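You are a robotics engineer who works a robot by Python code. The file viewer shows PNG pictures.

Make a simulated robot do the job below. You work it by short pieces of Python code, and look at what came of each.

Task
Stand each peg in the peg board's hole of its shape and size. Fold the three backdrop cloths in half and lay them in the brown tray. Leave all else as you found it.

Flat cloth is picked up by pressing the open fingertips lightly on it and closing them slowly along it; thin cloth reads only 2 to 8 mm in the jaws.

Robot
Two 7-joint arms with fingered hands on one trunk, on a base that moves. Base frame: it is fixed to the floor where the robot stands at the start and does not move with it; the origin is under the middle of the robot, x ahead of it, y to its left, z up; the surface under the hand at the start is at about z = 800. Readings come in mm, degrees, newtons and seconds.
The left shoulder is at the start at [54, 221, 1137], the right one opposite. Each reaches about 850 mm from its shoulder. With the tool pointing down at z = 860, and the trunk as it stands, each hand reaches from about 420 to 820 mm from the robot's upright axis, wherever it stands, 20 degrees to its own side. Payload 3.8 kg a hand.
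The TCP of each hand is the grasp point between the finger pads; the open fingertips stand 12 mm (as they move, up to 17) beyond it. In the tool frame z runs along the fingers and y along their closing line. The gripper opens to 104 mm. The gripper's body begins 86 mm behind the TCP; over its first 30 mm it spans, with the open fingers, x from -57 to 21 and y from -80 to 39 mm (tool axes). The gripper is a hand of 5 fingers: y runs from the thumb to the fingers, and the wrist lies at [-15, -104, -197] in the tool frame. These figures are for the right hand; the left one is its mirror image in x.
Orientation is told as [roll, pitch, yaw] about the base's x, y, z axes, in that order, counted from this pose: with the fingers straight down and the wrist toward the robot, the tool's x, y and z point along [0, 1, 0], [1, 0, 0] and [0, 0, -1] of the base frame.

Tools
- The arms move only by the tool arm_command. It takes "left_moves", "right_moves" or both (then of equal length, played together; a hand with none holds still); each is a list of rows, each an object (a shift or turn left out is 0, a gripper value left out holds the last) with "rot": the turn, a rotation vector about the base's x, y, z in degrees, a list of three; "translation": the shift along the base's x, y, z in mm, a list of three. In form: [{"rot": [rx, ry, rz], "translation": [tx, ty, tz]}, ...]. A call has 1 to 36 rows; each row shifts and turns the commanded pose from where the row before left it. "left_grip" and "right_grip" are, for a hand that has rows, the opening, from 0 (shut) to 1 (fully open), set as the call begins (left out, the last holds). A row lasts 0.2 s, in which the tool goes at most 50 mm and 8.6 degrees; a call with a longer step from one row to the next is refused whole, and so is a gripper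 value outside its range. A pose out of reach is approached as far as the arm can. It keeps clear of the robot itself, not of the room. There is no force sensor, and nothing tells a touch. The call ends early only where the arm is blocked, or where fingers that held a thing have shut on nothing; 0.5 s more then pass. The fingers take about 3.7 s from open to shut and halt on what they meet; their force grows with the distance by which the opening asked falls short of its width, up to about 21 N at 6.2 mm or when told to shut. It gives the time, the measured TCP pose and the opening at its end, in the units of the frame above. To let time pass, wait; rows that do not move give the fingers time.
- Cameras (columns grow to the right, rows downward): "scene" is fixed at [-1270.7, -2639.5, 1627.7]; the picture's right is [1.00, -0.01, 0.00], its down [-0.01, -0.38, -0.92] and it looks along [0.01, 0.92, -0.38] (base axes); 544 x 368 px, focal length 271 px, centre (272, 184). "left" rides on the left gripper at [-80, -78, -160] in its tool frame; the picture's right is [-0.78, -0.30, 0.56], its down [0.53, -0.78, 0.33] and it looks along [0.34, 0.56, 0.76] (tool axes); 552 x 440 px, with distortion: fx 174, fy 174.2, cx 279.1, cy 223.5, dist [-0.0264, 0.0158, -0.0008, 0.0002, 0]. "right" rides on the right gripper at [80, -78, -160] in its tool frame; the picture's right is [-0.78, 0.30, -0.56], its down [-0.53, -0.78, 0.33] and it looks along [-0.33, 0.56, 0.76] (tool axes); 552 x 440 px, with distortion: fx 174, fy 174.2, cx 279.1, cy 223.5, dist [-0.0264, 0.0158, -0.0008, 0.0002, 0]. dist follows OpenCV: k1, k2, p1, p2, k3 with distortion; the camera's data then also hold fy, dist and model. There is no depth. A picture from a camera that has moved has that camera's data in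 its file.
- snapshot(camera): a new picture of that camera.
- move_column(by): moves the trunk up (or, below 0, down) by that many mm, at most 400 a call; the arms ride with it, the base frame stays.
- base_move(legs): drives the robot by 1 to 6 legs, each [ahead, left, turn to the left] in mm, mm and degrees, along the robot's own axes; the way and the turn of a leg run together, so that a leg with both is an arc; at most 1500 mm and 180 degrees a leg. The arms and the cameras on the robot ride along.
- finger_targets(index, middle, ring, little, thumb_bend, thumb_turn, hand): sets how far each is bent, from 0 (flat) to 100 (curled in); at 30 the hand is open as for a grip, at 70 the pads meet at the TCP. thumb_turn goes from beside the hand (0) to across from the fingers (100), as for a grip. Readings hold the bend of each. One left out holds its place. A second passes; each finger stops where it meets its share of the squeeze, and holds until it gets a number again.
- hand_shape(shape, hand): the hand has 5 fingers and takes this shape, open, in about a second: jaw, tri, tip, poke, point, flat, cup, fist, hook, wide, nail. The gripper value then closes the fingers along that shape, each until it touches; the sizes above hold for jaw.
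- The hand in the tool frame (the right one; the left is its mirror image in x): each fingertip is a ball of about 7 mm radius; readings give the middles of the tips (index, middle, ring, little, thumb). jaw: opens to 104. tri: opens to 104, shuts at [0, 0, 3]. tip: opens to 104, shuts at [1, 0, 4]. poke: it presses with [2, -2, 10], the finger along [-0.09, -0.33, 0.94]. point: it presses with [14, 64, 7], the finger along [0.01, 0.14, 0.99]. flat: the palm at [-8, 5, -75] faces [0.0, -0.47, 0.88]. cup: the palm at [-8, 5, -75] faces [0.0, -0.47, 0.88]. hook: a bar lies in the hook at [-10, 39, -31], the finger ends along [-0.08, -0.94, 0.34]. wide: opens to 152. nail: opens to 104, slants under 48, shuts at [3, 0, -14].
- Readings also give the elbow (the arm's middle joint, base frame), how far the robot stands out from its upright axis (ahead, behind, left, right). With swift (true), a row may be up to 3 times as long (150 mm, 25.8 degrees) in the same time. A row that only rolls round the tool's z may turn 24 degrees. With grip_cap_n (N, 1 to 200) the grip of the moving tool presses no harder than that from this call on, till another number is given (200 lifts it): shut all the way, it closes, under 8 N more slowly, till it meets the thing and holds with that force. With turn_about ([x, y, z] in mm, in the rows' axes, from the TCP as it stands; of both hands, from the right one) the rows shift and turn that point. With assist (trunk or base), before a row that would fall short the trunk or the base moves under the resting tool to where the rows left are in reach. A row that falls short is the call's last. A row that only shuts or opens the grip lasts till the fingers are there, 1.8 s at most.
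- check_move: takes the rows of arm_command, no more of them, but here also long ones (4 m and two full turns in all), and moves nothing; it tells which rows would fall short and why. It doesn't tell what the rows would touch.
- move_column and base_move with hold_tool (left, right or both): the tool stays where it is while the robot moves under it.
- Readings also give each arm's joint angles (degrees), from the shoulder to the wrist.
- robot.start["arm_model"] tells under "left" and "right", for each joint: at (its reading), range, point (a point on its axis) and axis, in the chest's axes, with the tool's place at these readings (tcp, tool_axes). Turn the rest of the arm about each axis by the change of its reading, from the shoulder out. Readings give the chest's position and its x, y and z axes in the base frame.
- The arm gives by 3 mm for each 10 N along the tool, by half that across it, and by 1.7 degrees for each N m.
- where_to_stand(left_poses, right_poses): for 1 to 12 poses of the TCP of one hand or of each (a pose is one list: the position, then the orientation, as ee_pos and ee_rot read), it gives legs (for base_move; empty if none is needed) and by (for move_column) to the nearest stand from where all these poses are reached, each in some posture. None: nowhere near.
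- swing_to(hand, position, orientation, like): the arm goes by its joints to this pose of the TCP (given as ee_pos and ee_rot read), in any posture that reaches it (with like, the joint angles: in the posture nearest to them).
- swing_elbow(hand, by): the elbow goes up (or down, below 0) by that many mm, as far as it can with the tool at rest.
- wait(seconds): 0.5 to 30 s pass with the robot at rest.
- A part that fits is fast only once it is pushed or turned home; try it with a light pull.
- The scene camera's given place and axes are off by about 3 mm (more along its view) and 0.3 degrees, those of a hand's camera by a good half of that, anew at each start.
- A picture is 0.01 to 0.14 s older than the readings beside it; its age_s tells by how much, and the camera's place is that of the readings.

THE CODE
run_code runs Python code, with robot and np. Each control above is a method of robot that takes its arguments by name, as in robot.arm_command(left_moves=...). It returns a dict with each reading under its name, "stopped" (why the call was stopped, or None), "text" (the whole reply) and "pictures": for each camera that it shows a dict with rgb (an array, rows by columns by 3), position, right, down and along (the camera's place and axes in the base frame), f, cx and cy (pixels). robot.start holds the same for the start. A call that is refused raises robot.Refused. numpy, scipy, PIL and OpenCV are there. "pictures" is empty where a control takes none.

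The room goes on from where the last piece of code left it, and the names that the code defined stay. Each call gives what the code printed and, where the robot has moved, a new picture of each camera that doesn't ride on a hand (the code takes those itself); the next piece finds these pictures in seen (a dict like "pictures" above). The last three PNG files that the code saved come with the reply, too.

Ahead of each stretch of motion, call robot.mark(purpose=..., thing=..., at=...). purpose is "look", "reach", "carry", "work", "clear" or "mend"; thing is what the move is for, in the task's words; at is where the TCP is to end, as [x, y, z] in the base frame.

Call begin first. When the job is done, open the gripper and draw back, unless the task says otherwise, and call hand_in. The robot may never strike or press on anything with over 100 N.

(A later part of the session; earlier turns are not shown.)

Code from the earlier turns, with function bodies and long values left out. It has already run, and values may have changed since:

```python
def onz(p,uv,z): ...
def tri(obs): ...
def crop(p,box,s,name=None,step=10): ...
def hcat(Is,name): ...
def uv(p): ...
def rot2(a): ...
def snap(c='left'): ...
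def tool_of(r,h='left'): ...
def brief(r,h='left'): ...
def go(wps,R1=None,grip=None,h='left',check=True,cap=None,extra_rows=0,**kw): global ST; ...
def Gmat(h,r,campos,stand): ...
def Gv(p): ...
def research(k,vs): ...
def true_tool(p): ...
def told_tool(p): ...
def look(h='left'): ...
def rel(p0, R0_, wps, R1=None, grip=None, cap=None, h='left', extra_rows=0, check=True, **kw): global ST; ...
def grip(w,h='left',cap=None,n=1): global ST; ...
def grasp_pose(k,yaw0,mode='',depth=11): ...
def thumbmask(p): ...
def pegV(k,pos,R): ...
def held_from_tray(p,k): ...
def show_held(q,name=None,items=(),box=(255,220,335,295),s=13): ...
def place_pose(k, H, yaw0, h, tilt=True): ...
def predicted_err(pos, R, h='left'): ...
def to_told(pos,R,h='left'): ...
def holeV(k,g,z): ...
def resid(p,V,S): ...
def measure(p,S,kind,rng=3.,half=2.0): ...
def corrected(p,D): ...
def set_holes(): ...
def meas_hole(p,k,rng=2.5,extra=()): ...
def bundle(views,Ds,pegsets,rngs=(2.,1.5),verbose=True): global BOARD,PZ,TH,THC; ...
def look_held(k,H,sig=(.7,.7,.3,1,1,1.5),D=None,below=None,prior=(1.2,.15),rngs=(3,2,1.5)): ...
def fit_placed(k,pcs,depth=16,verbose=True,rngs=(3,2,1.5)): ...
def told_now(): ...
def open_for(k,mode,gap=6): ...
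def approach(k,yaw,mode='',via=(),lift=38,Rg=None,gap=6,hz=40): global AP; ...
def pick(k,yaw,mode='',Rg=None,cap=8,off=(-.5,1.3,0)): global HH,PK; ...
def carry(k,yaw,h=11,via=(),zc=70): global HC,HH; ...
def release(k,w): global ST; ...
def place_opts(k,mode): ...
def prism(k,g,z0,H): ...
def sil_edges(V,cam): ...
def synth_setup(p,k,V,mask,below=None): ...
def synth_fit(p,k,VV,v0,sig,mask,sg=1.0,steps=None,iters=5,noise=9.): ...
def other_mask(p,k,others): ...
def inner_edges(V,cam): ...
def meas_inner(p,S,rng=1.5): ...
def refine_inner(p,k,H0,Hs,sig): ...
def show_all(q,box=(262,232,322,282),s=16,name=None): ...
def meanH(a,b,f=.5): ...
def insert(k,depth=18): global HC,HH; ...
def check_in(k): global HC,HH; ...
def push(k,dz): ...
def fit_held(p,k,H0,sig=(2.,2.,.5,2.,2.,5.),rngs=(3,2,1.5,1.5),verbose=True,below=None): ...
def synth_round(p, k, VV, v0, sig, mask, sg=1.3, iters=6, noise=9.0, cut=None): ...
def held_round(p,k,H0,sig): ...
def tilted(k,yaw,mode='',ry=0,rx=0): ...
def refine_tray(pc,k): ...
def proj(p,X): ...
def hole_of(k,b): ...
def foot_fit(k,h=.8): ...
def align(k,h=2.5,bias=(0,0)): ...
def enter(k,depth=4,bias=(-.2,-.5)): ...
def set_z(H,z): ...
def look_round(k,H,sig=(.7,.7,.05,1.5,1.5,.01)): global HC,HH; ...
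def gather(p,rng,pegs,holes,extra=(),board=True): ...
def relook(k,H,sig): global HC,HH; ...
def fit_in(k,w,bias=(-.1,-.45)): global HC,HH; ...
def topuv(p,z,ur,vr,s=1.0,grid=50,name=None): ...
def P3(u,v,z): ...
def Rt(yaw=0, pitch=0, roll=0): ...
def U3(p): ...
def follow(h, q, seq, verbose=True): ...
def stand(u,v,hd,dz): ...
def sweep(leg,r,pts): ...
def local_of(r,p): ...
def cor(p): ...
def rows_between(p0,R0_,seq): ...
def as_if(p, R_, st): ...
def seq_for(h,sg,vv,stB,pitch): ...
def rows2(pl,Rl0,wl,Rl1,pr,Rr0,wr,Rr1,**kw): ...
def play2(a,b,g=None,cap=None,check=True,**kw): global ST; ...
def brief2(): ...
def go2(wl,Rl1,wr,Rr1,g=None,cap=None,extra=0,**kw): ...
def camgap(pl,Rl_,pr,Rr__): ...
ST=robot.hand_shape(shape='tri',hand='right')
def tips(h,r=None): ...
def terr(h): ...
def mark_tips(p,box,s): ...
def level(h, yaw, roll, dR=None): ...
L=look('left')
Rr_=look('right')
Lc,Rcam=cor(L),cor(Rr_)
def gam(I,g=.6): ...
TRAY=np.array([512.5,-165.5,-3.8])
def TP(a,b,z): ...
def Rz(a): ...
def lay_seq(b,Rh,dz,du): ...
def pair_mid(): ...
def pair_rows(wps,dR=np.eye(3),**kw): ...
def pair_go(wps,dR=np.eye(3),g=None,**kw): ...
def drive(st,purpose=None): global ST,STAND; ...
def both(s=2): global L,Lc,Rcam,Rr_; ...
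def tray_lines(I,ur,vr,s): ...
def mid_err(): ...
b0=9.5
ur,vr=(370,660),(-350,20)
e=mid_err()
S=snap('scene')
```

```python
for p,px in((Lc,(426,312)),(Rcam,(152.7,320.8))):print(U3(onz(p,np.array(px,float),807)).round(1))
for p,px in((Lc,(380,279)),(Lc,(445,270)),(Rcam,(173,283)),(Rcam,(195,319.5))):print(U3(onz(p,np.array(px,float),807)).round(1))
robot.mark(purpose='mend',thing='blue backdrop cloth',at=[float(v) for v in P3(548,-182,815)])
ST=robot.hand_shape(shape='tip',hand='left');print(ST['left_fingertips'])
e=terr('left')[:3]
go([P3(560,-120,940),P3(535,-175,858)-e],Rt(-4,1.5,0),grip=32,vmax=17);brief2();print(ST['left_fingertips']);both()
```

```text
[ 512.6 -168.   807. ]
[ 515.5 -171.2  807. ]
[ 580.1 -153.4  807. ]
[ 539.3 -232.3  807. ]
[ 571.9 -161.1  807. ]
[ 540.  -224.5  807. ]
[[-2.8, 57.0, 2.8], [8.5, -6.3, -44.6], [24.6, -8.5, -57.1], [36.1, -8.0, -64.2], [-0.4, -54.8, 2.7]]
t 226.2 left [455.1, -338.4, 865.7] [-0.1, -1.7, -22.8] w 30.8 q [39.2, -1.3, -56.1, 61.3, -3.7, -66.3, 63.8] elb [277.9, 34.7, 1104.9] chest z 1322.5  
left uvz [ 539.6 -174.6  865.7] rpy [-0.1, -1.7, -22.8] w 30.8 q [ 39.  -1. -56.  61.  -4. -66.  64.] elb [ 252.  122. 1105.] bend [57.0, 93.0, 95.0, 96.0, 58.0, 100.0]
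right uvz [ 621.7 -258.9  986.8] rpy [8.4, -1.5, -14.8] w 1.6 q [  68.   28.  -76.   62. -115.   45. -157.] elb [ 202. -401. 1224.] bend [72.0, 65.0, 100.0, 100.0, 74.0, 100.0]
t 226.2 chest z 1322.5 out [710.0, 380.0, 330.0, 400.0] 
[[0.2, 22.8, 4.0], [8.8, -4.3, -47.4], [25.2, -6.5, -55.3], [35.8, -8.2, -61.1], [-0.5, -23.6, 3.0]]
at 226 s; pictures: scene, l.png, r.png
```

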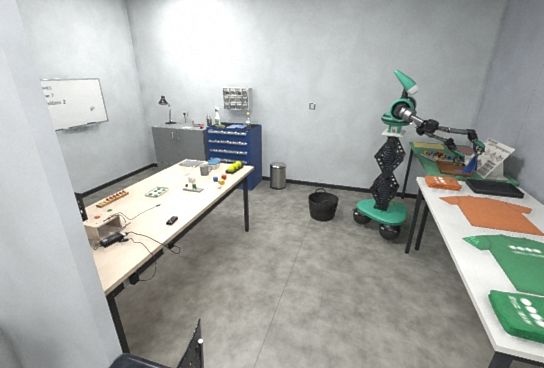

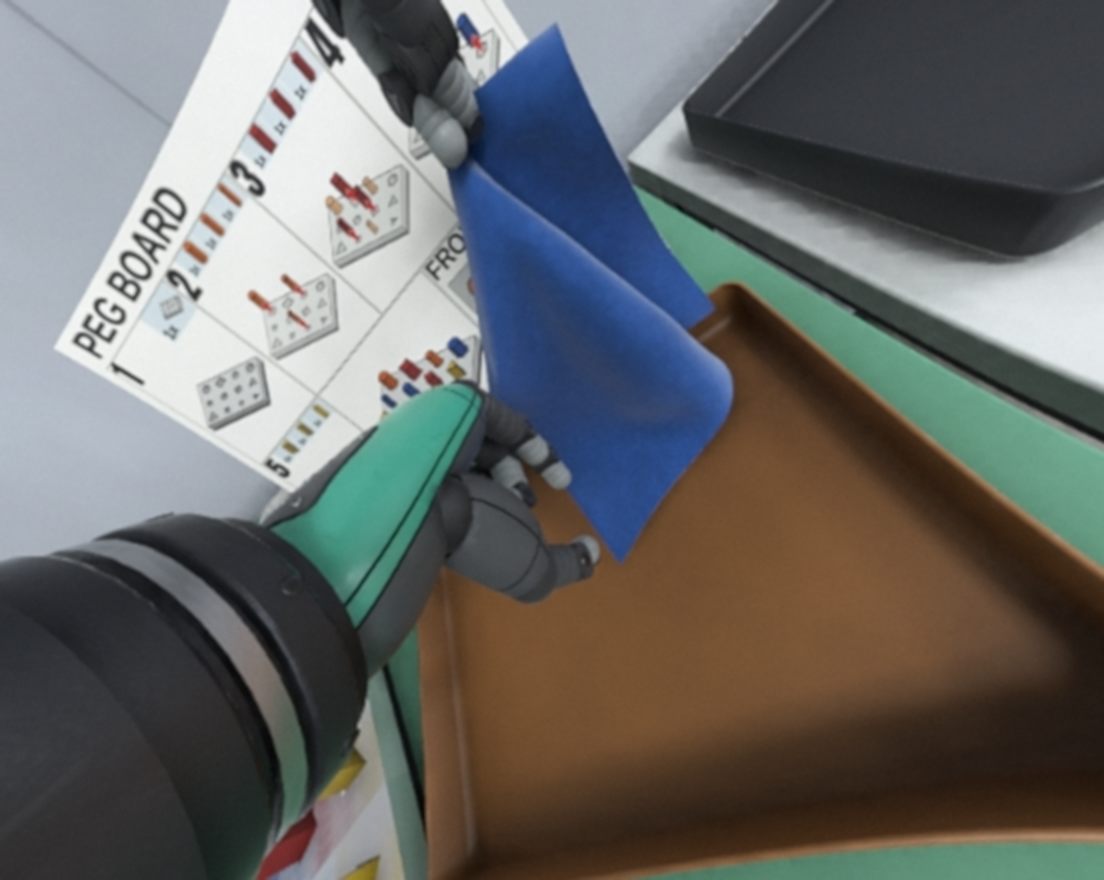

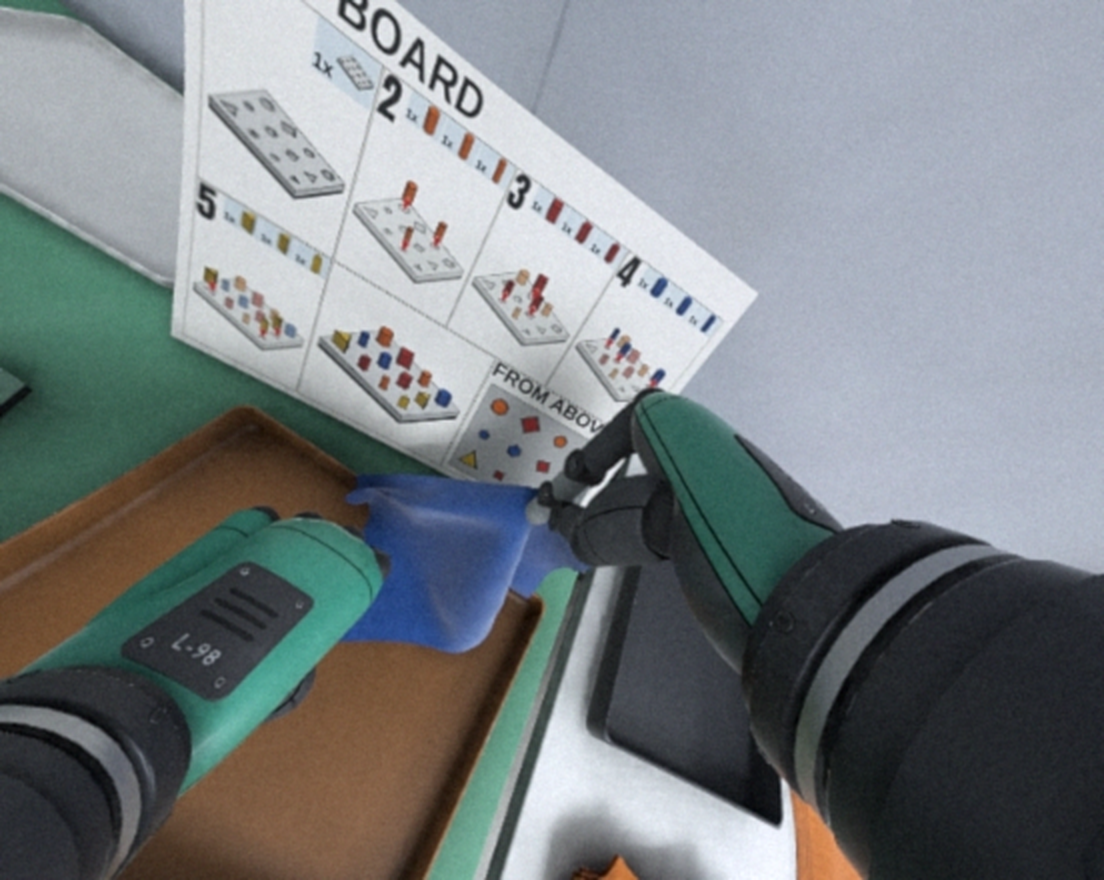

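```python
print('left cam in right picture',proj(Rcam,np.array(Lc['position']))*2)
gam(crop(L,(260,160,380,300),8),.55).save('a.png')
gam(topuv(Lc,806,(480,640),(-320,-120),4,grid=20),.6).save('t.png')
print(U3(onz(Lc,np.array((311.3,281.)),805)),terr('left'))
```

```text
left cam in right picture [ 118.87 1516.01]
[ 510.27 -171.33  805.  ] [-5.61  2.11 -6.37  0.32  0.51 -0.17]
at 226 s; pictures: a.png, t.png
```

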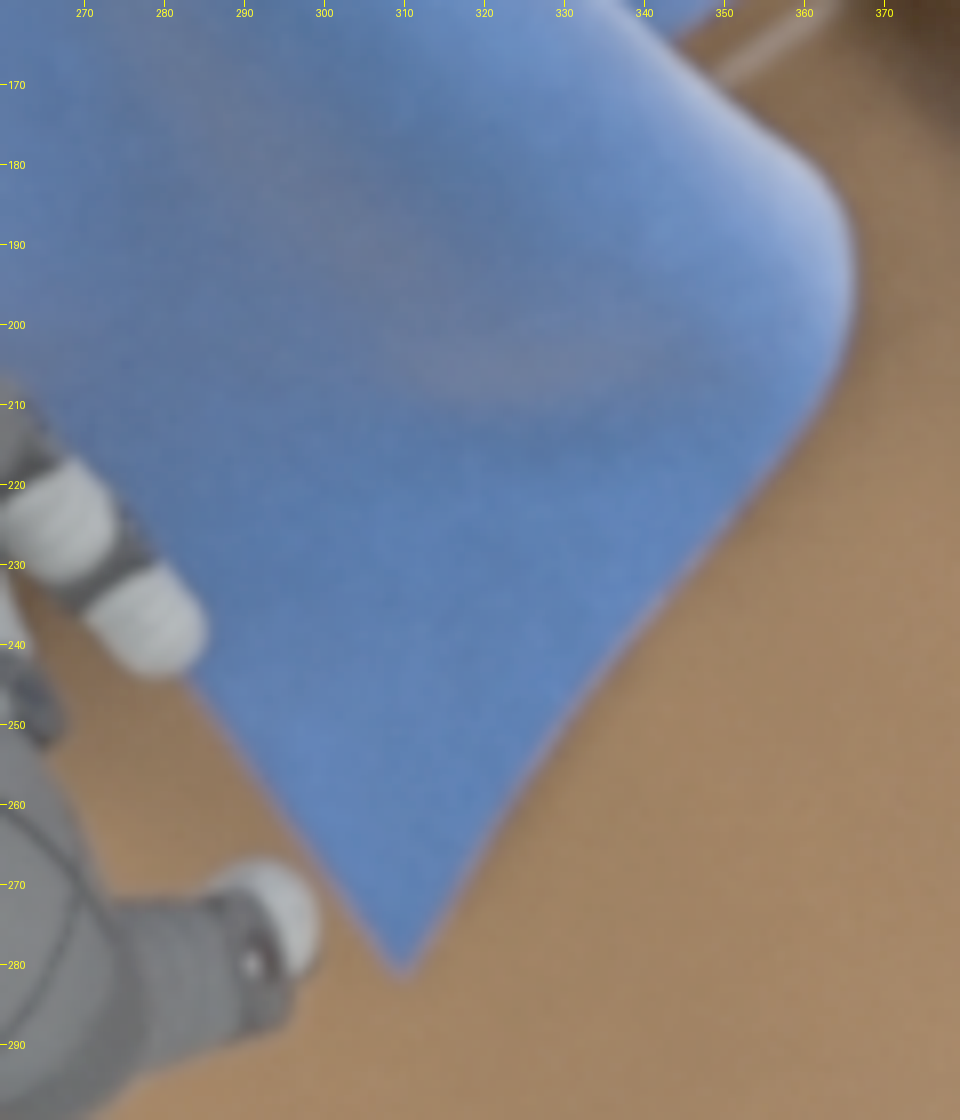

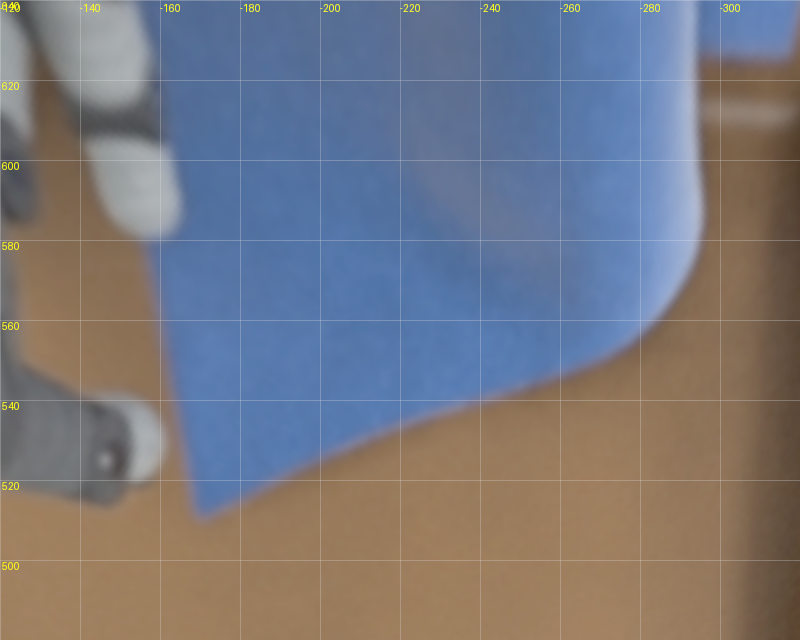

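```python
e=terr('left')
T=np.array(ST['left_fingertips']);print(T[0],T[4])
RLp=Rt(-6,1.7,0)
gL=P3(547,-184.5,806+7.5+3.5-1)-e[:3]
robot.mark(purpose='mend',thing='blue backdrop cloth',at=[float(v) for v in gL])
go([gL+[0,0,10],gL],RLp,vmax=12,blend=8,rspan=(0,.6));print('short',np.array(ST['left_ee_pos'])-gL,ST['left_fingertips']);both()
gam(crop(L,(250,190,370,310),8),.55).save('a.png')
```

```text
[ 0.2 22.8  4. ] [ -0.5 -23.6   3. ]
t 228.0 left [465.0, -351.8, 822.5] [0.1, -1.7, -24.5] w 30.8 q [46.3, -5.4, -67.2, 43.4, 3.7, -54.7, 69.6] elb [282.9, 4.9, 1127.8] chest z 1322.0  
short [0.42 0.45 0.13] [[0.2, 22.8, 4.0], [8.8, -4.3, -47.4], [25.2, -6.5, -55.3], [35.8, -8.2, -61.1], [-0.5, -23.6, 3.0]]
at 228 s; pictures: scene, l.png, r.png, a.png
```

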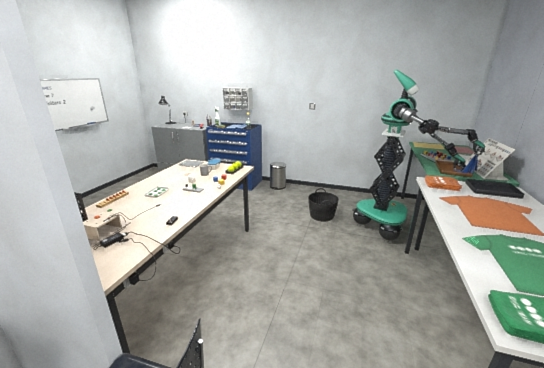

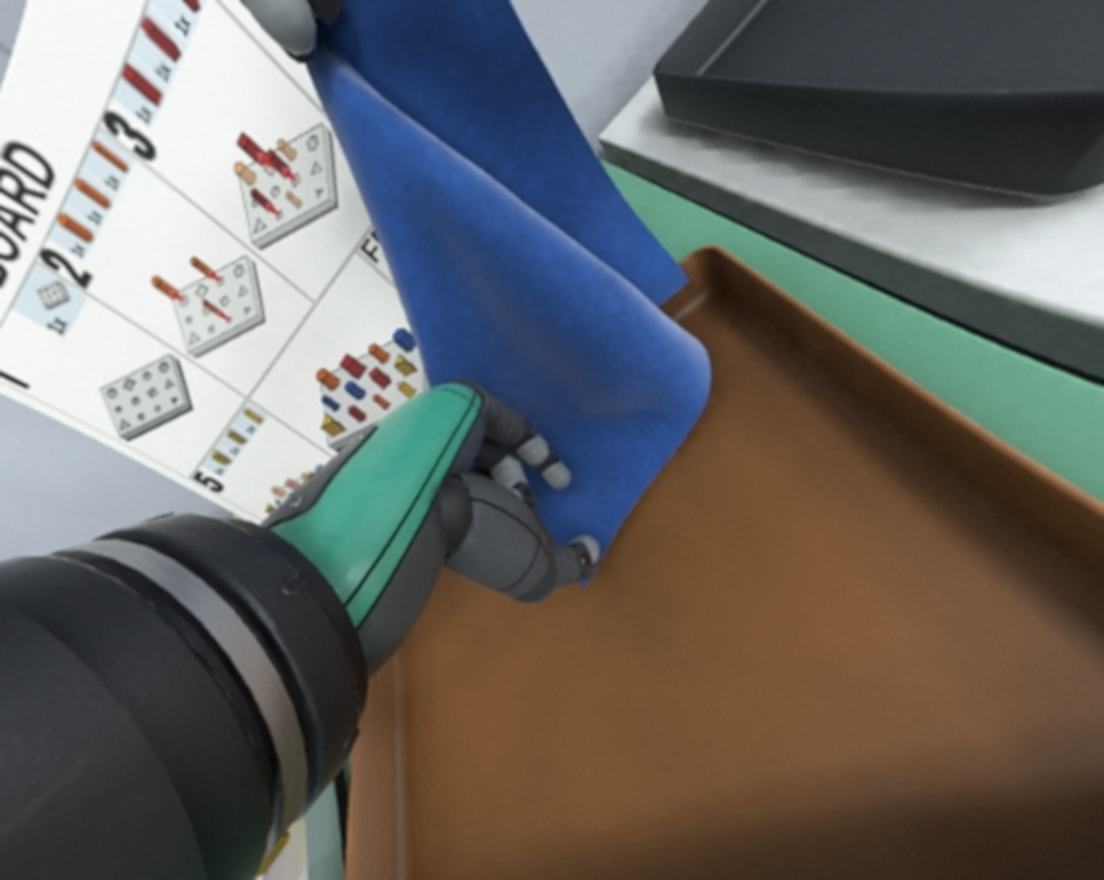

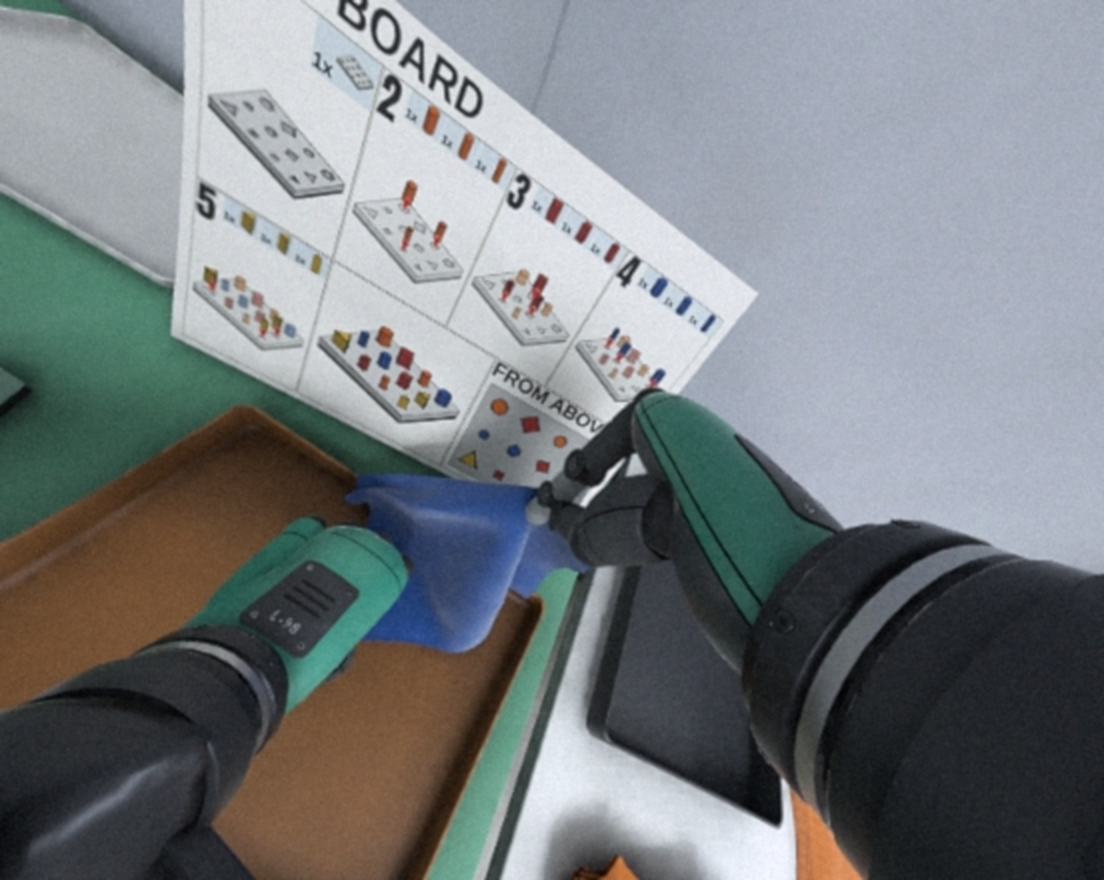

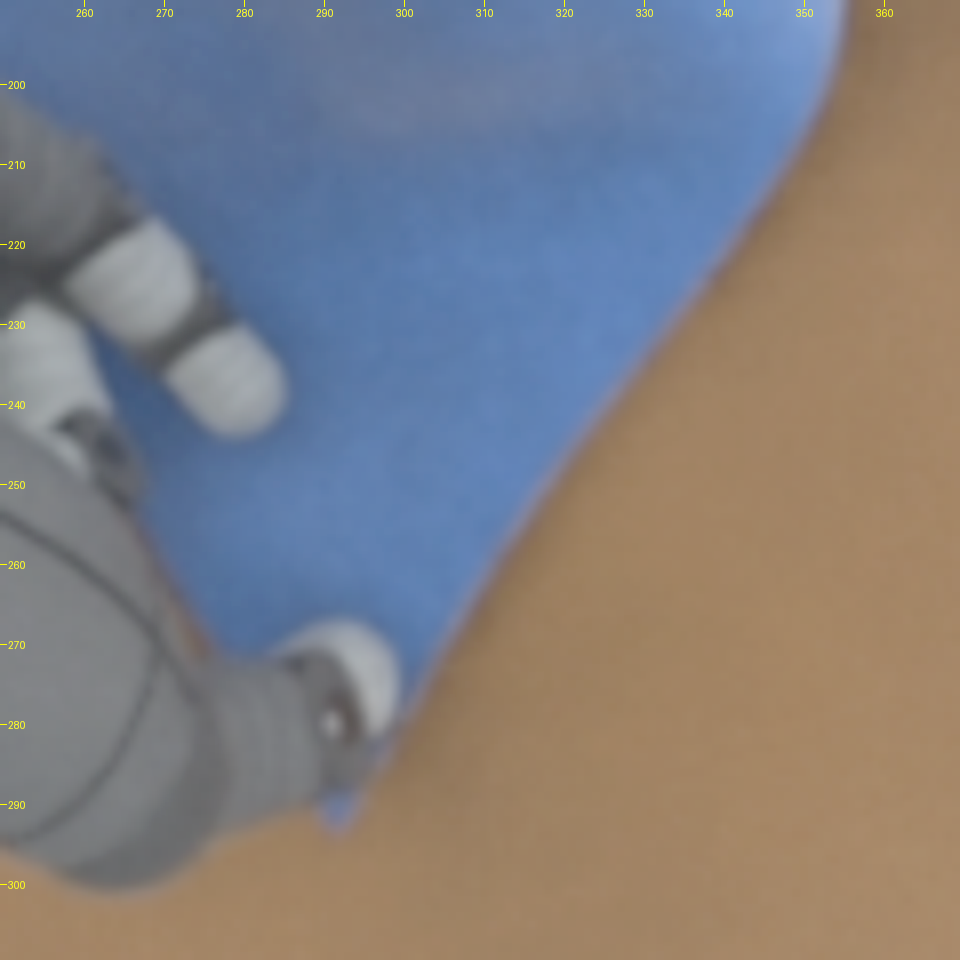

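```python
def dz(h,d,g=None,n=1):
    global ST
    z0=ST[h+'_ee_pos'][2];k={h+'_moves':[{'translation':[0,0,d]}]+[{'translation':[0,0,0]}]*(n-1)}
    if g is not None:k[h+'_grip']=g/104
    ST=robot.arm_command(**k);print('asked',d,'got',round(ST[h+'_ee_pos'][2]-z0,2),'rpy',ST[h+'_ee_rot'],'w',ST[h+'_gripper_width'],ST[h+'_bend'],[ST[h+'_fingertips'][i] for i in(0,4)],ST['stopped'])
dz('left',-2.5)
```

```text
asked -2.5 got -1.6 rpy [0.0, -1.7, -24.5] w 30.8 [57.0, 93.0, 95.0, 96.0, 58.0, 100.0] [[0.2, 22.8, 4.0], [-0.5, -23.6, 3.0]] None
at 229 s; pictures: scene
```

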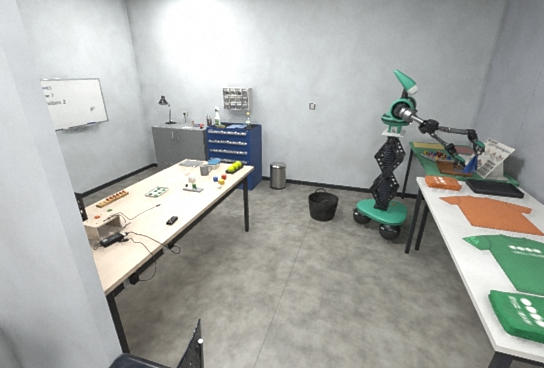

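```python
dz('left',-.6,g=0,n=8);both()
gam(crop(L,(250,190,370,310),8),.55).save('a.png')
```

```text
asked -0.6 got -0.1 rpy [0.0, -1.6, -24.5] w 0.0 [70.0, 100.0, 100.0, 100.0, 70.0, 100.0] [[-2.1, 1.5, 3.9], [1.8, -7.5, 3.0]] None
at 232 s; pictures: scene, l.png, r.png, a.png
```

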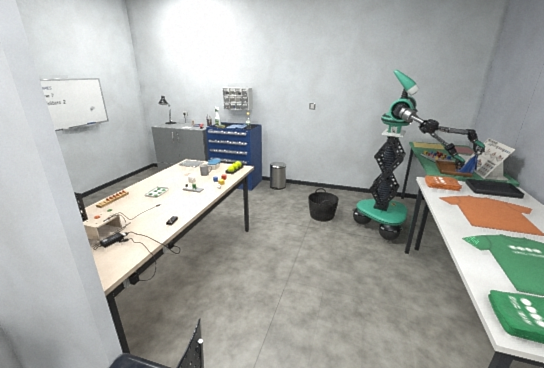

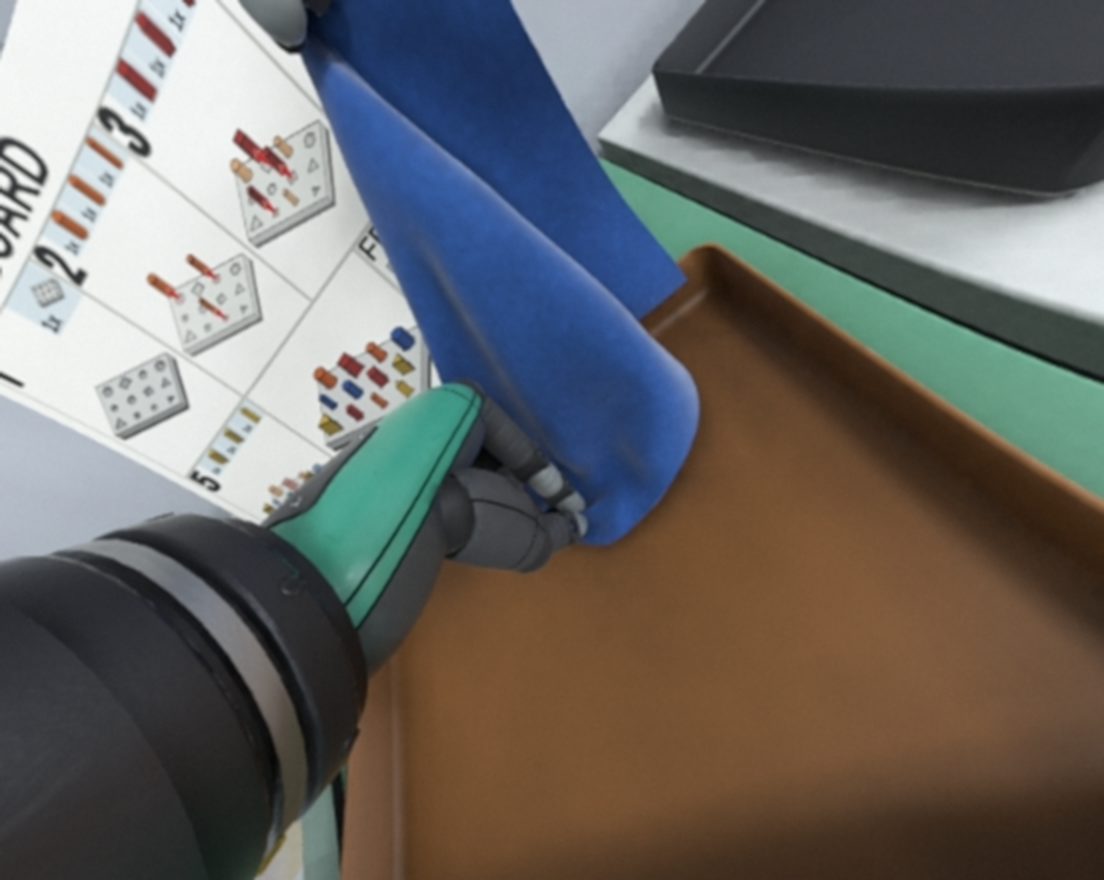

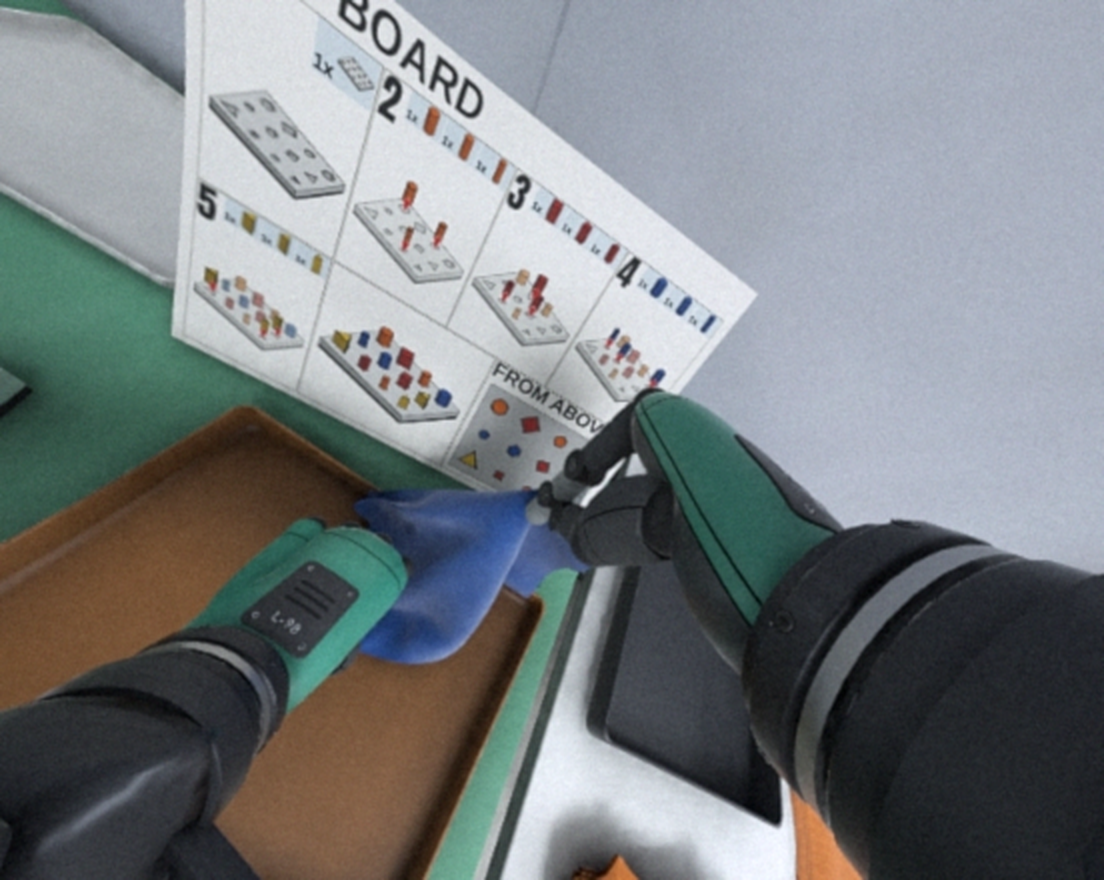

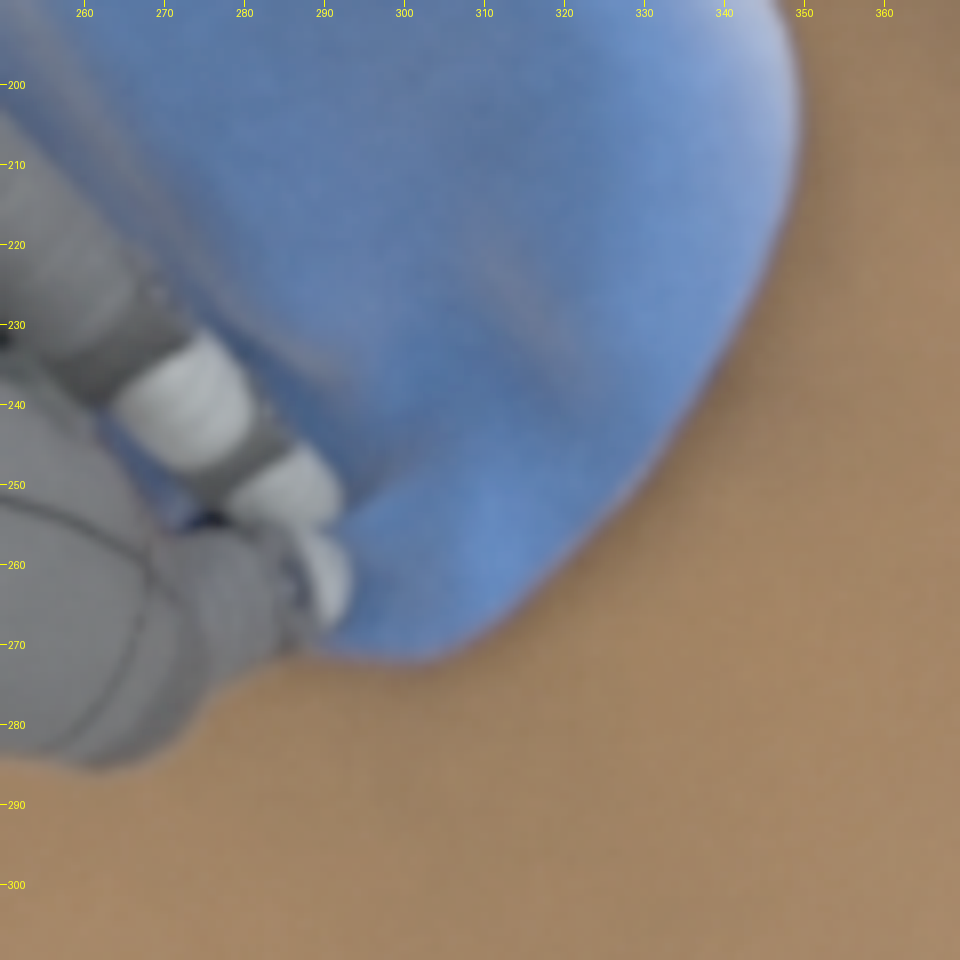

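```python
def tray_ab(p):return np.r_[rot2(-TRAY[2])@(uv(np.array(p))-TRAY[:2]),p[2]]
def true_pos(h):return np.array(ST[h+'_ee_pos'])+terr(h)[:3]
def path_of(p0,rows):return p0+np.cumsum([[0,0,0]]+[r['translation'] for r in rows],axis=0)
def plan2(wl,Rl1,wr,Rr1,**kw):
    # waypoints are true positions
    a,b=rows2(true_pos('left'),tool_of(ST,'left')[1],wl,Rl1,true_pos('right'),tool_of(ST,'right')[1],wr,Rr1,**kw)
    d=np.linalg.norm(path_of(true_pos('left'),a)-path_of(true_pos('right'),b),axis=1);print('span',d.round());return a,b
print(tray_ab(true_pos('left')),tray_ab(true_pos('right')))
a,b=plan2([TP(30,-5,850),TP(-100,100,872)],Rt(-20,1.7,0),[TP(95,-82,992),TP(-138,-76,982)],None,vmax=18)
robot.mark(purpose='mend',thing='blue backdrop cloth',at=[float(v) for v in TP(-100,100,872)])
play2(a,b);both()
```

```text
[ 35.68 -15.92 814.55] [114.27 -80.93 988.6 ]
span [202. 197. 188. 175. 170. 168. 168. 170. 173. 176. 180. 184. 189. 194. 200. 206. 209. 211.]
left uvz [424.8 -59.7 877.4] rpy [-0.2, -1.8, -38.8] w 0.0 q [ 37.  37. -76. 109.   8. -67.  70.] elb [ 252.  309. 1124.] bend [70.0, 100.0, 100.0, 100.0, 70.0, 100.0]
right uvz [ 370.1 -237.4  981.2] rpy [8.2, -1.4, -14.7] w 1.6 q [  52.   67.  -78.  128. -144.   51. -119.] elb [  36. -515. 1239.] bend [72.0, 65.0, 100.0, 100.0, 74.0, 100.0]
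t 236.1 chest z 1321.7 out [460.0, 380.0, 440.0, 550.0]
at 236 s; pictures: scene, l.png, r.png
```

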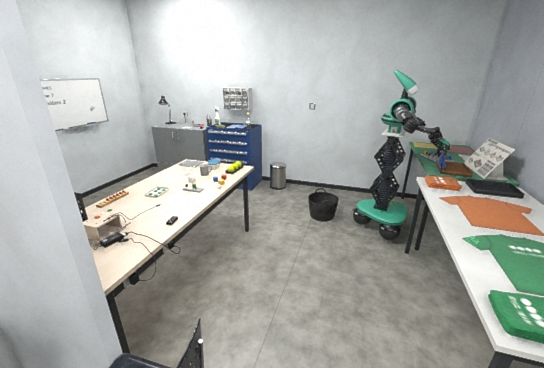

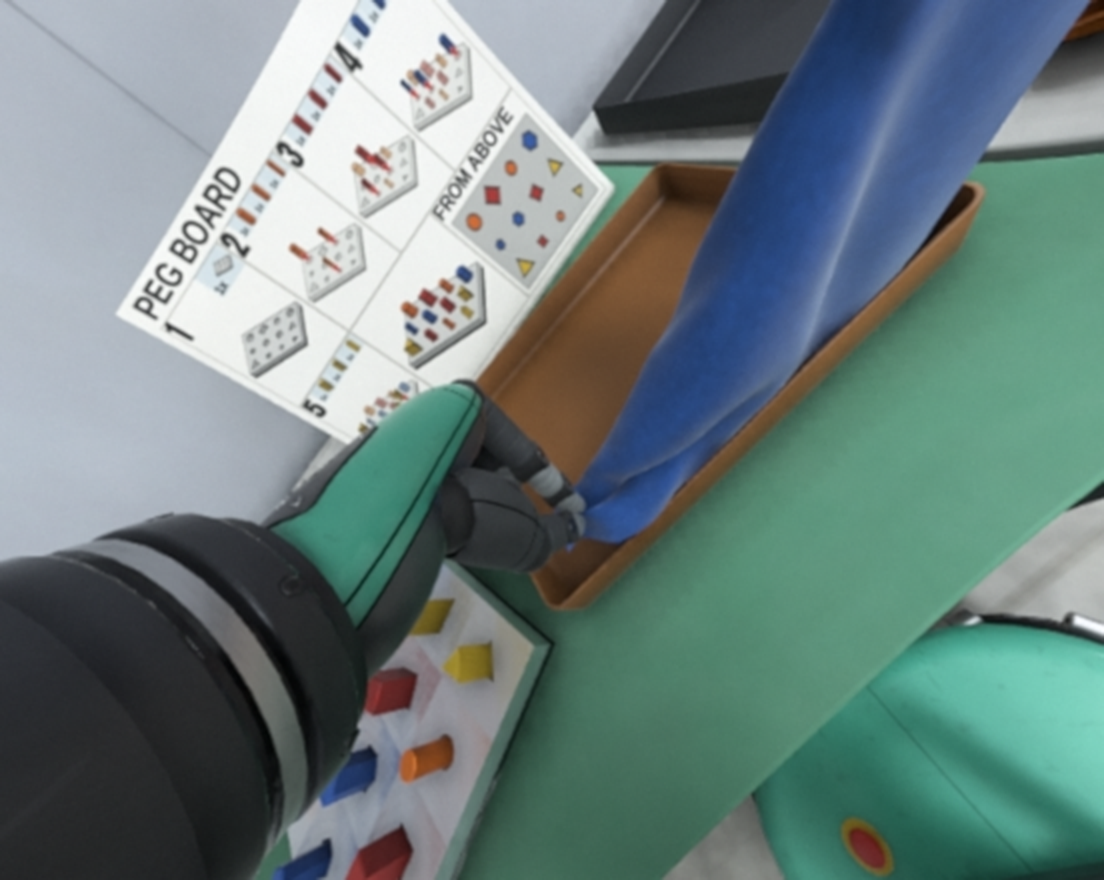

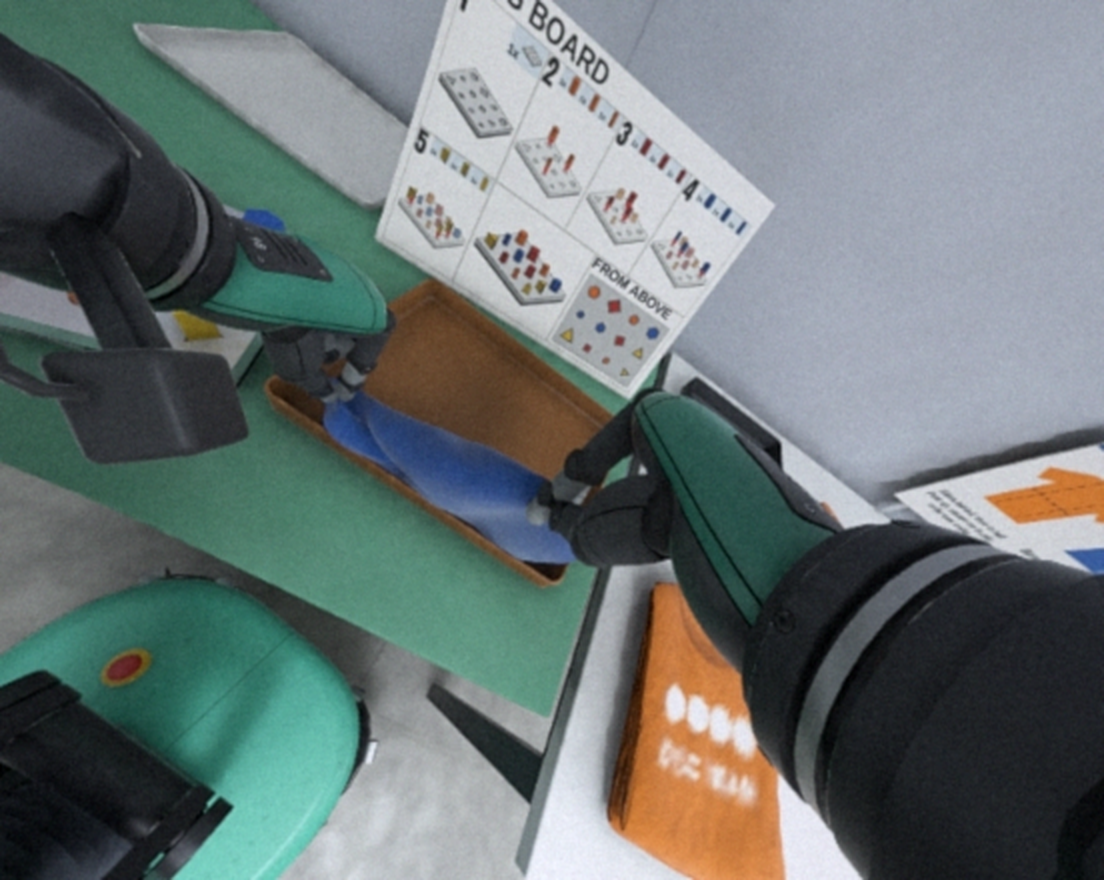

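```python
a,b=plan2([TP(-88,102,868),TP(-60,104,826)],None,[TP(-100,-78,970),TP(-30,-80,926),TP(25,-77,876),TP(66,-70,828)],None,vmax=18,blend=25)
robot.mark(purpose='mend',thing='blue backdrop cloth',at=[float(v) for v in TP(66,-70,828)])
play2(a,b);both()
ur,vr=(370,660),(-350,20)
hcat([gam(tray_lines(topuv(p,806,ur,vr,2.3),ur,vr,2.3),.7) for p in(Lc,Rcam)],'t.png')
```

```text
span [212. 211. 208. 206. 204. 202. 201. 201. 201. 202. 202. 204. 205. 207. 209. 212. 214. 215.]
left uvz [465.9 -57.9 831.5] rpy [-0.1, -1.7, -38.8] w 0.0 q [ 37.  33. -75.  95.   8. -58.  67.] elb [ 255.  290. 1117.] bend [70.0, 100.0, 100.0, 100.0, 70.0, 100.0]
right uvz [ 574.5 -242.7  826.1] rpy [8.1, -1.3, -14.7] w 1.6 q [  56.   23.  -84.   54. -122.   26. -152.] elb [ 187. -375. 1166.] bend [72.0, 65.0, 100.0, 100.0, 74.0, 100.0]
t 240.1 chest z 1322.1 out [660.0, 380.0, 430.0, 380.0]
at 240 s; pictures: scene, l.png, r.png, t.png
```

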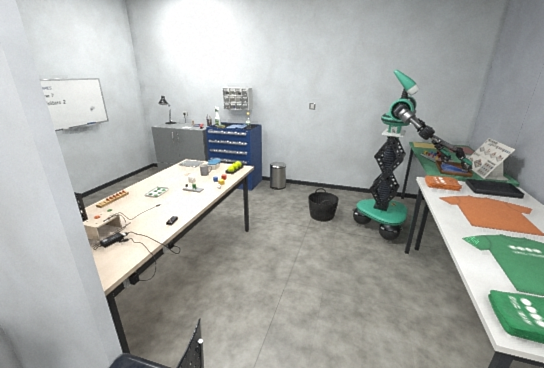

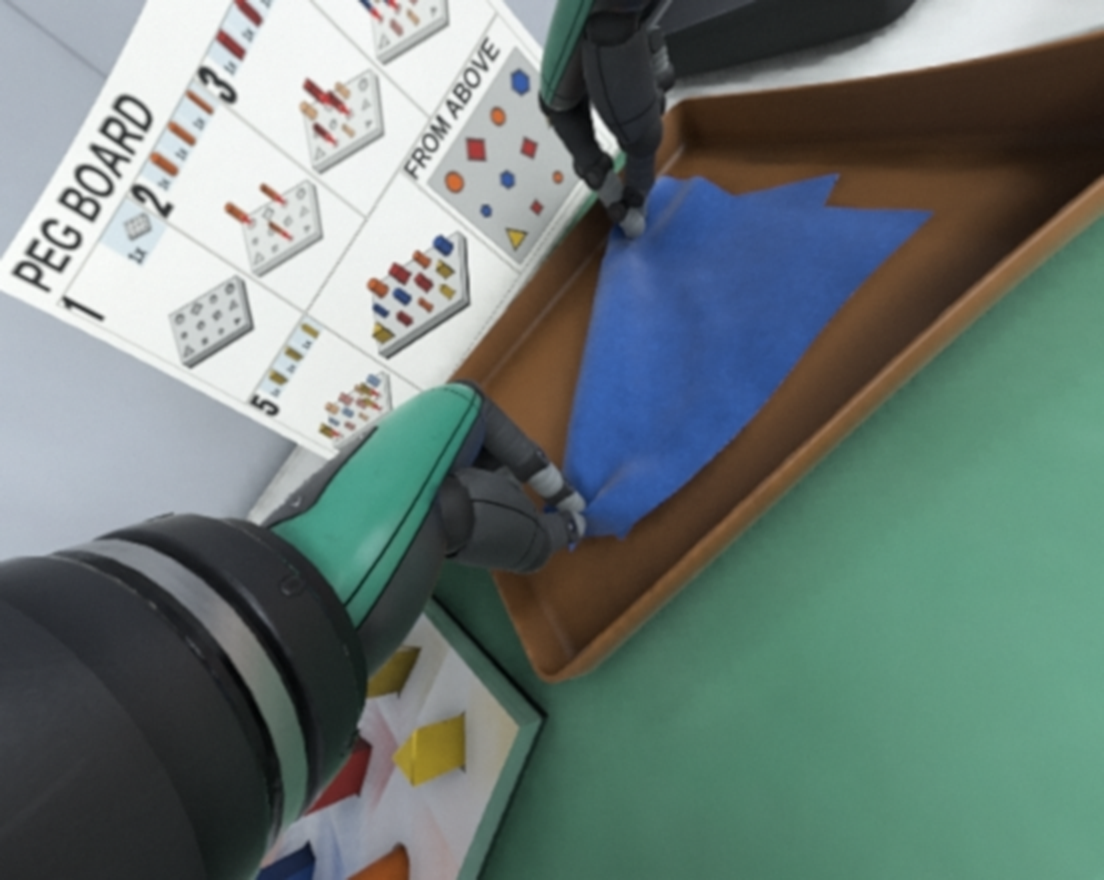

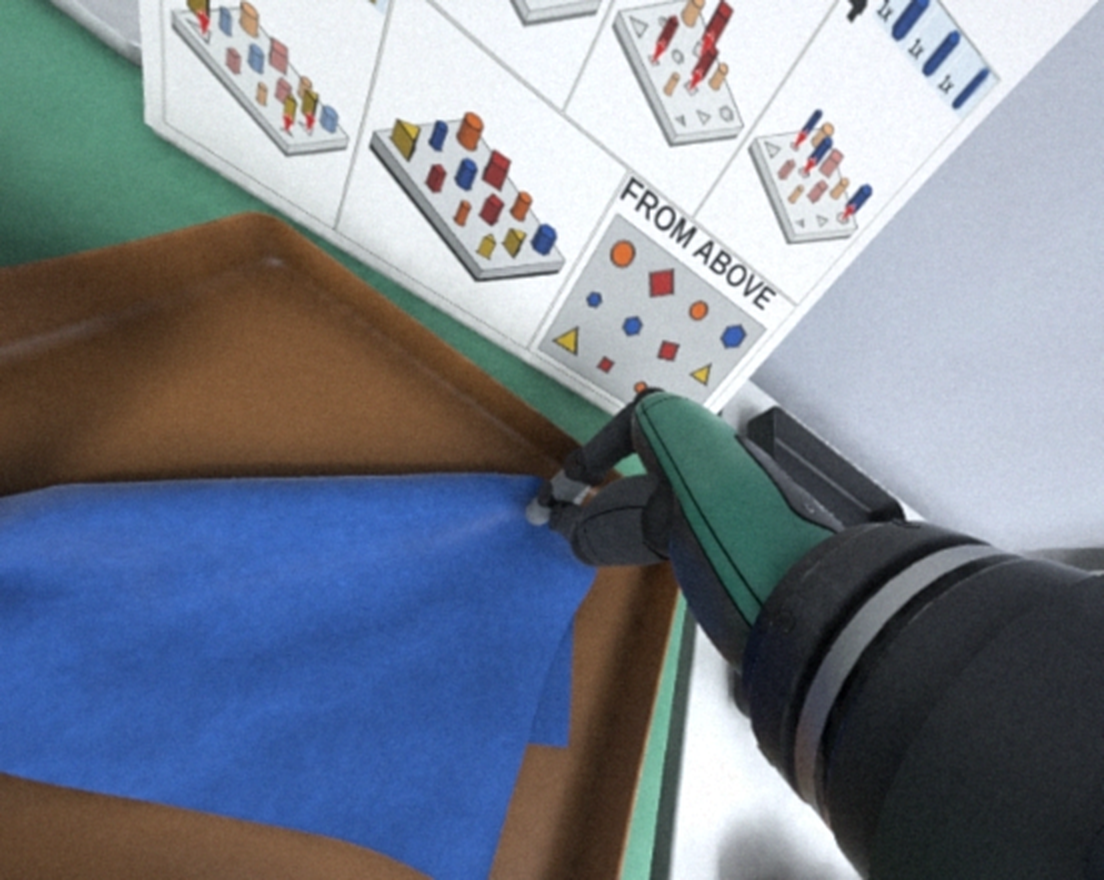

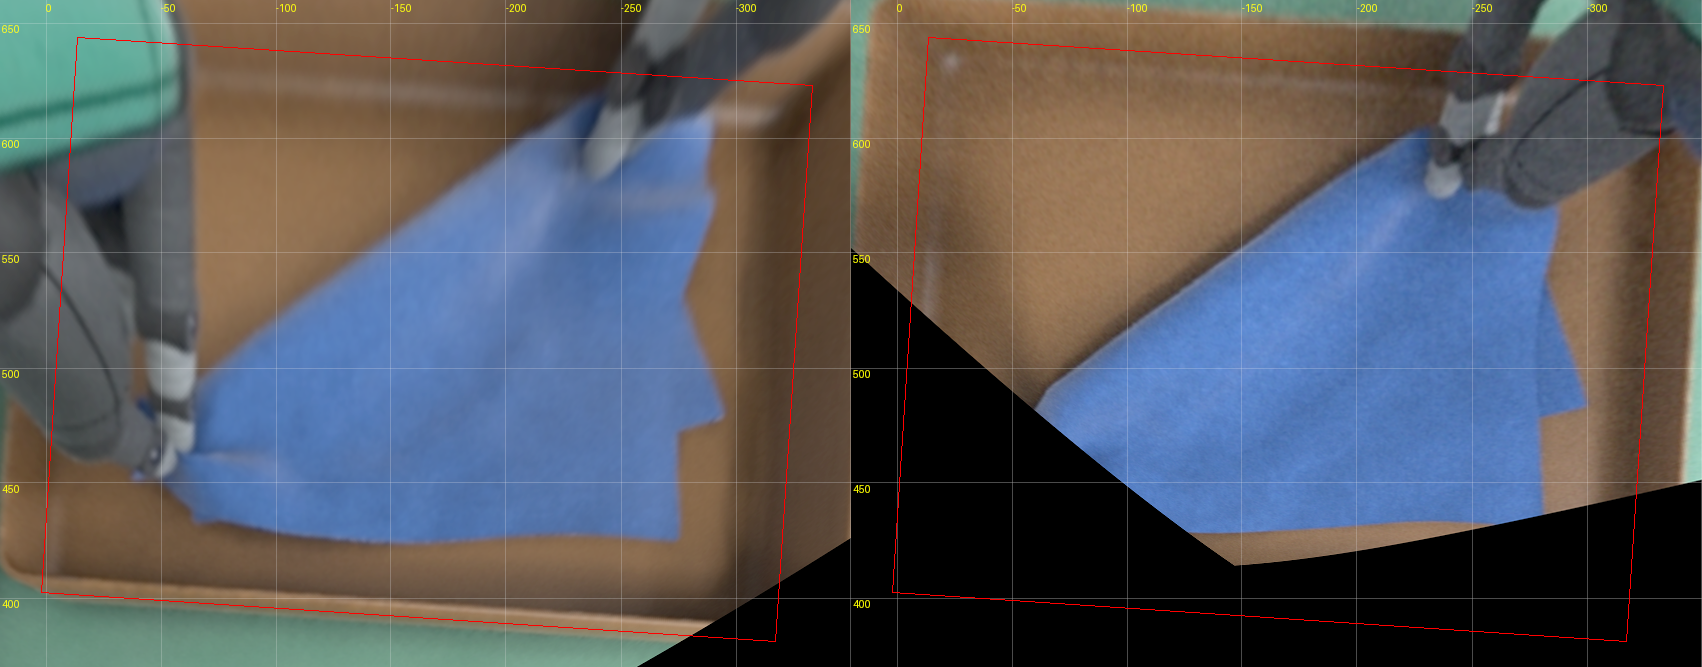

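```python
Ls=[look('left') for _ in range(6)];Lm=dict(L);Lm['rgb']=np.mean([p['rgb'] for p in Ls],0).round().astype(np.uint8)
gam(crop(Lm,(265,205,365,295),12),.6).save('a.png')
gam(crop(Lm,(300,70,480,230),6),.6).save('b.png')
```

```text
at 240 s; pictures: a.png, b.png
```

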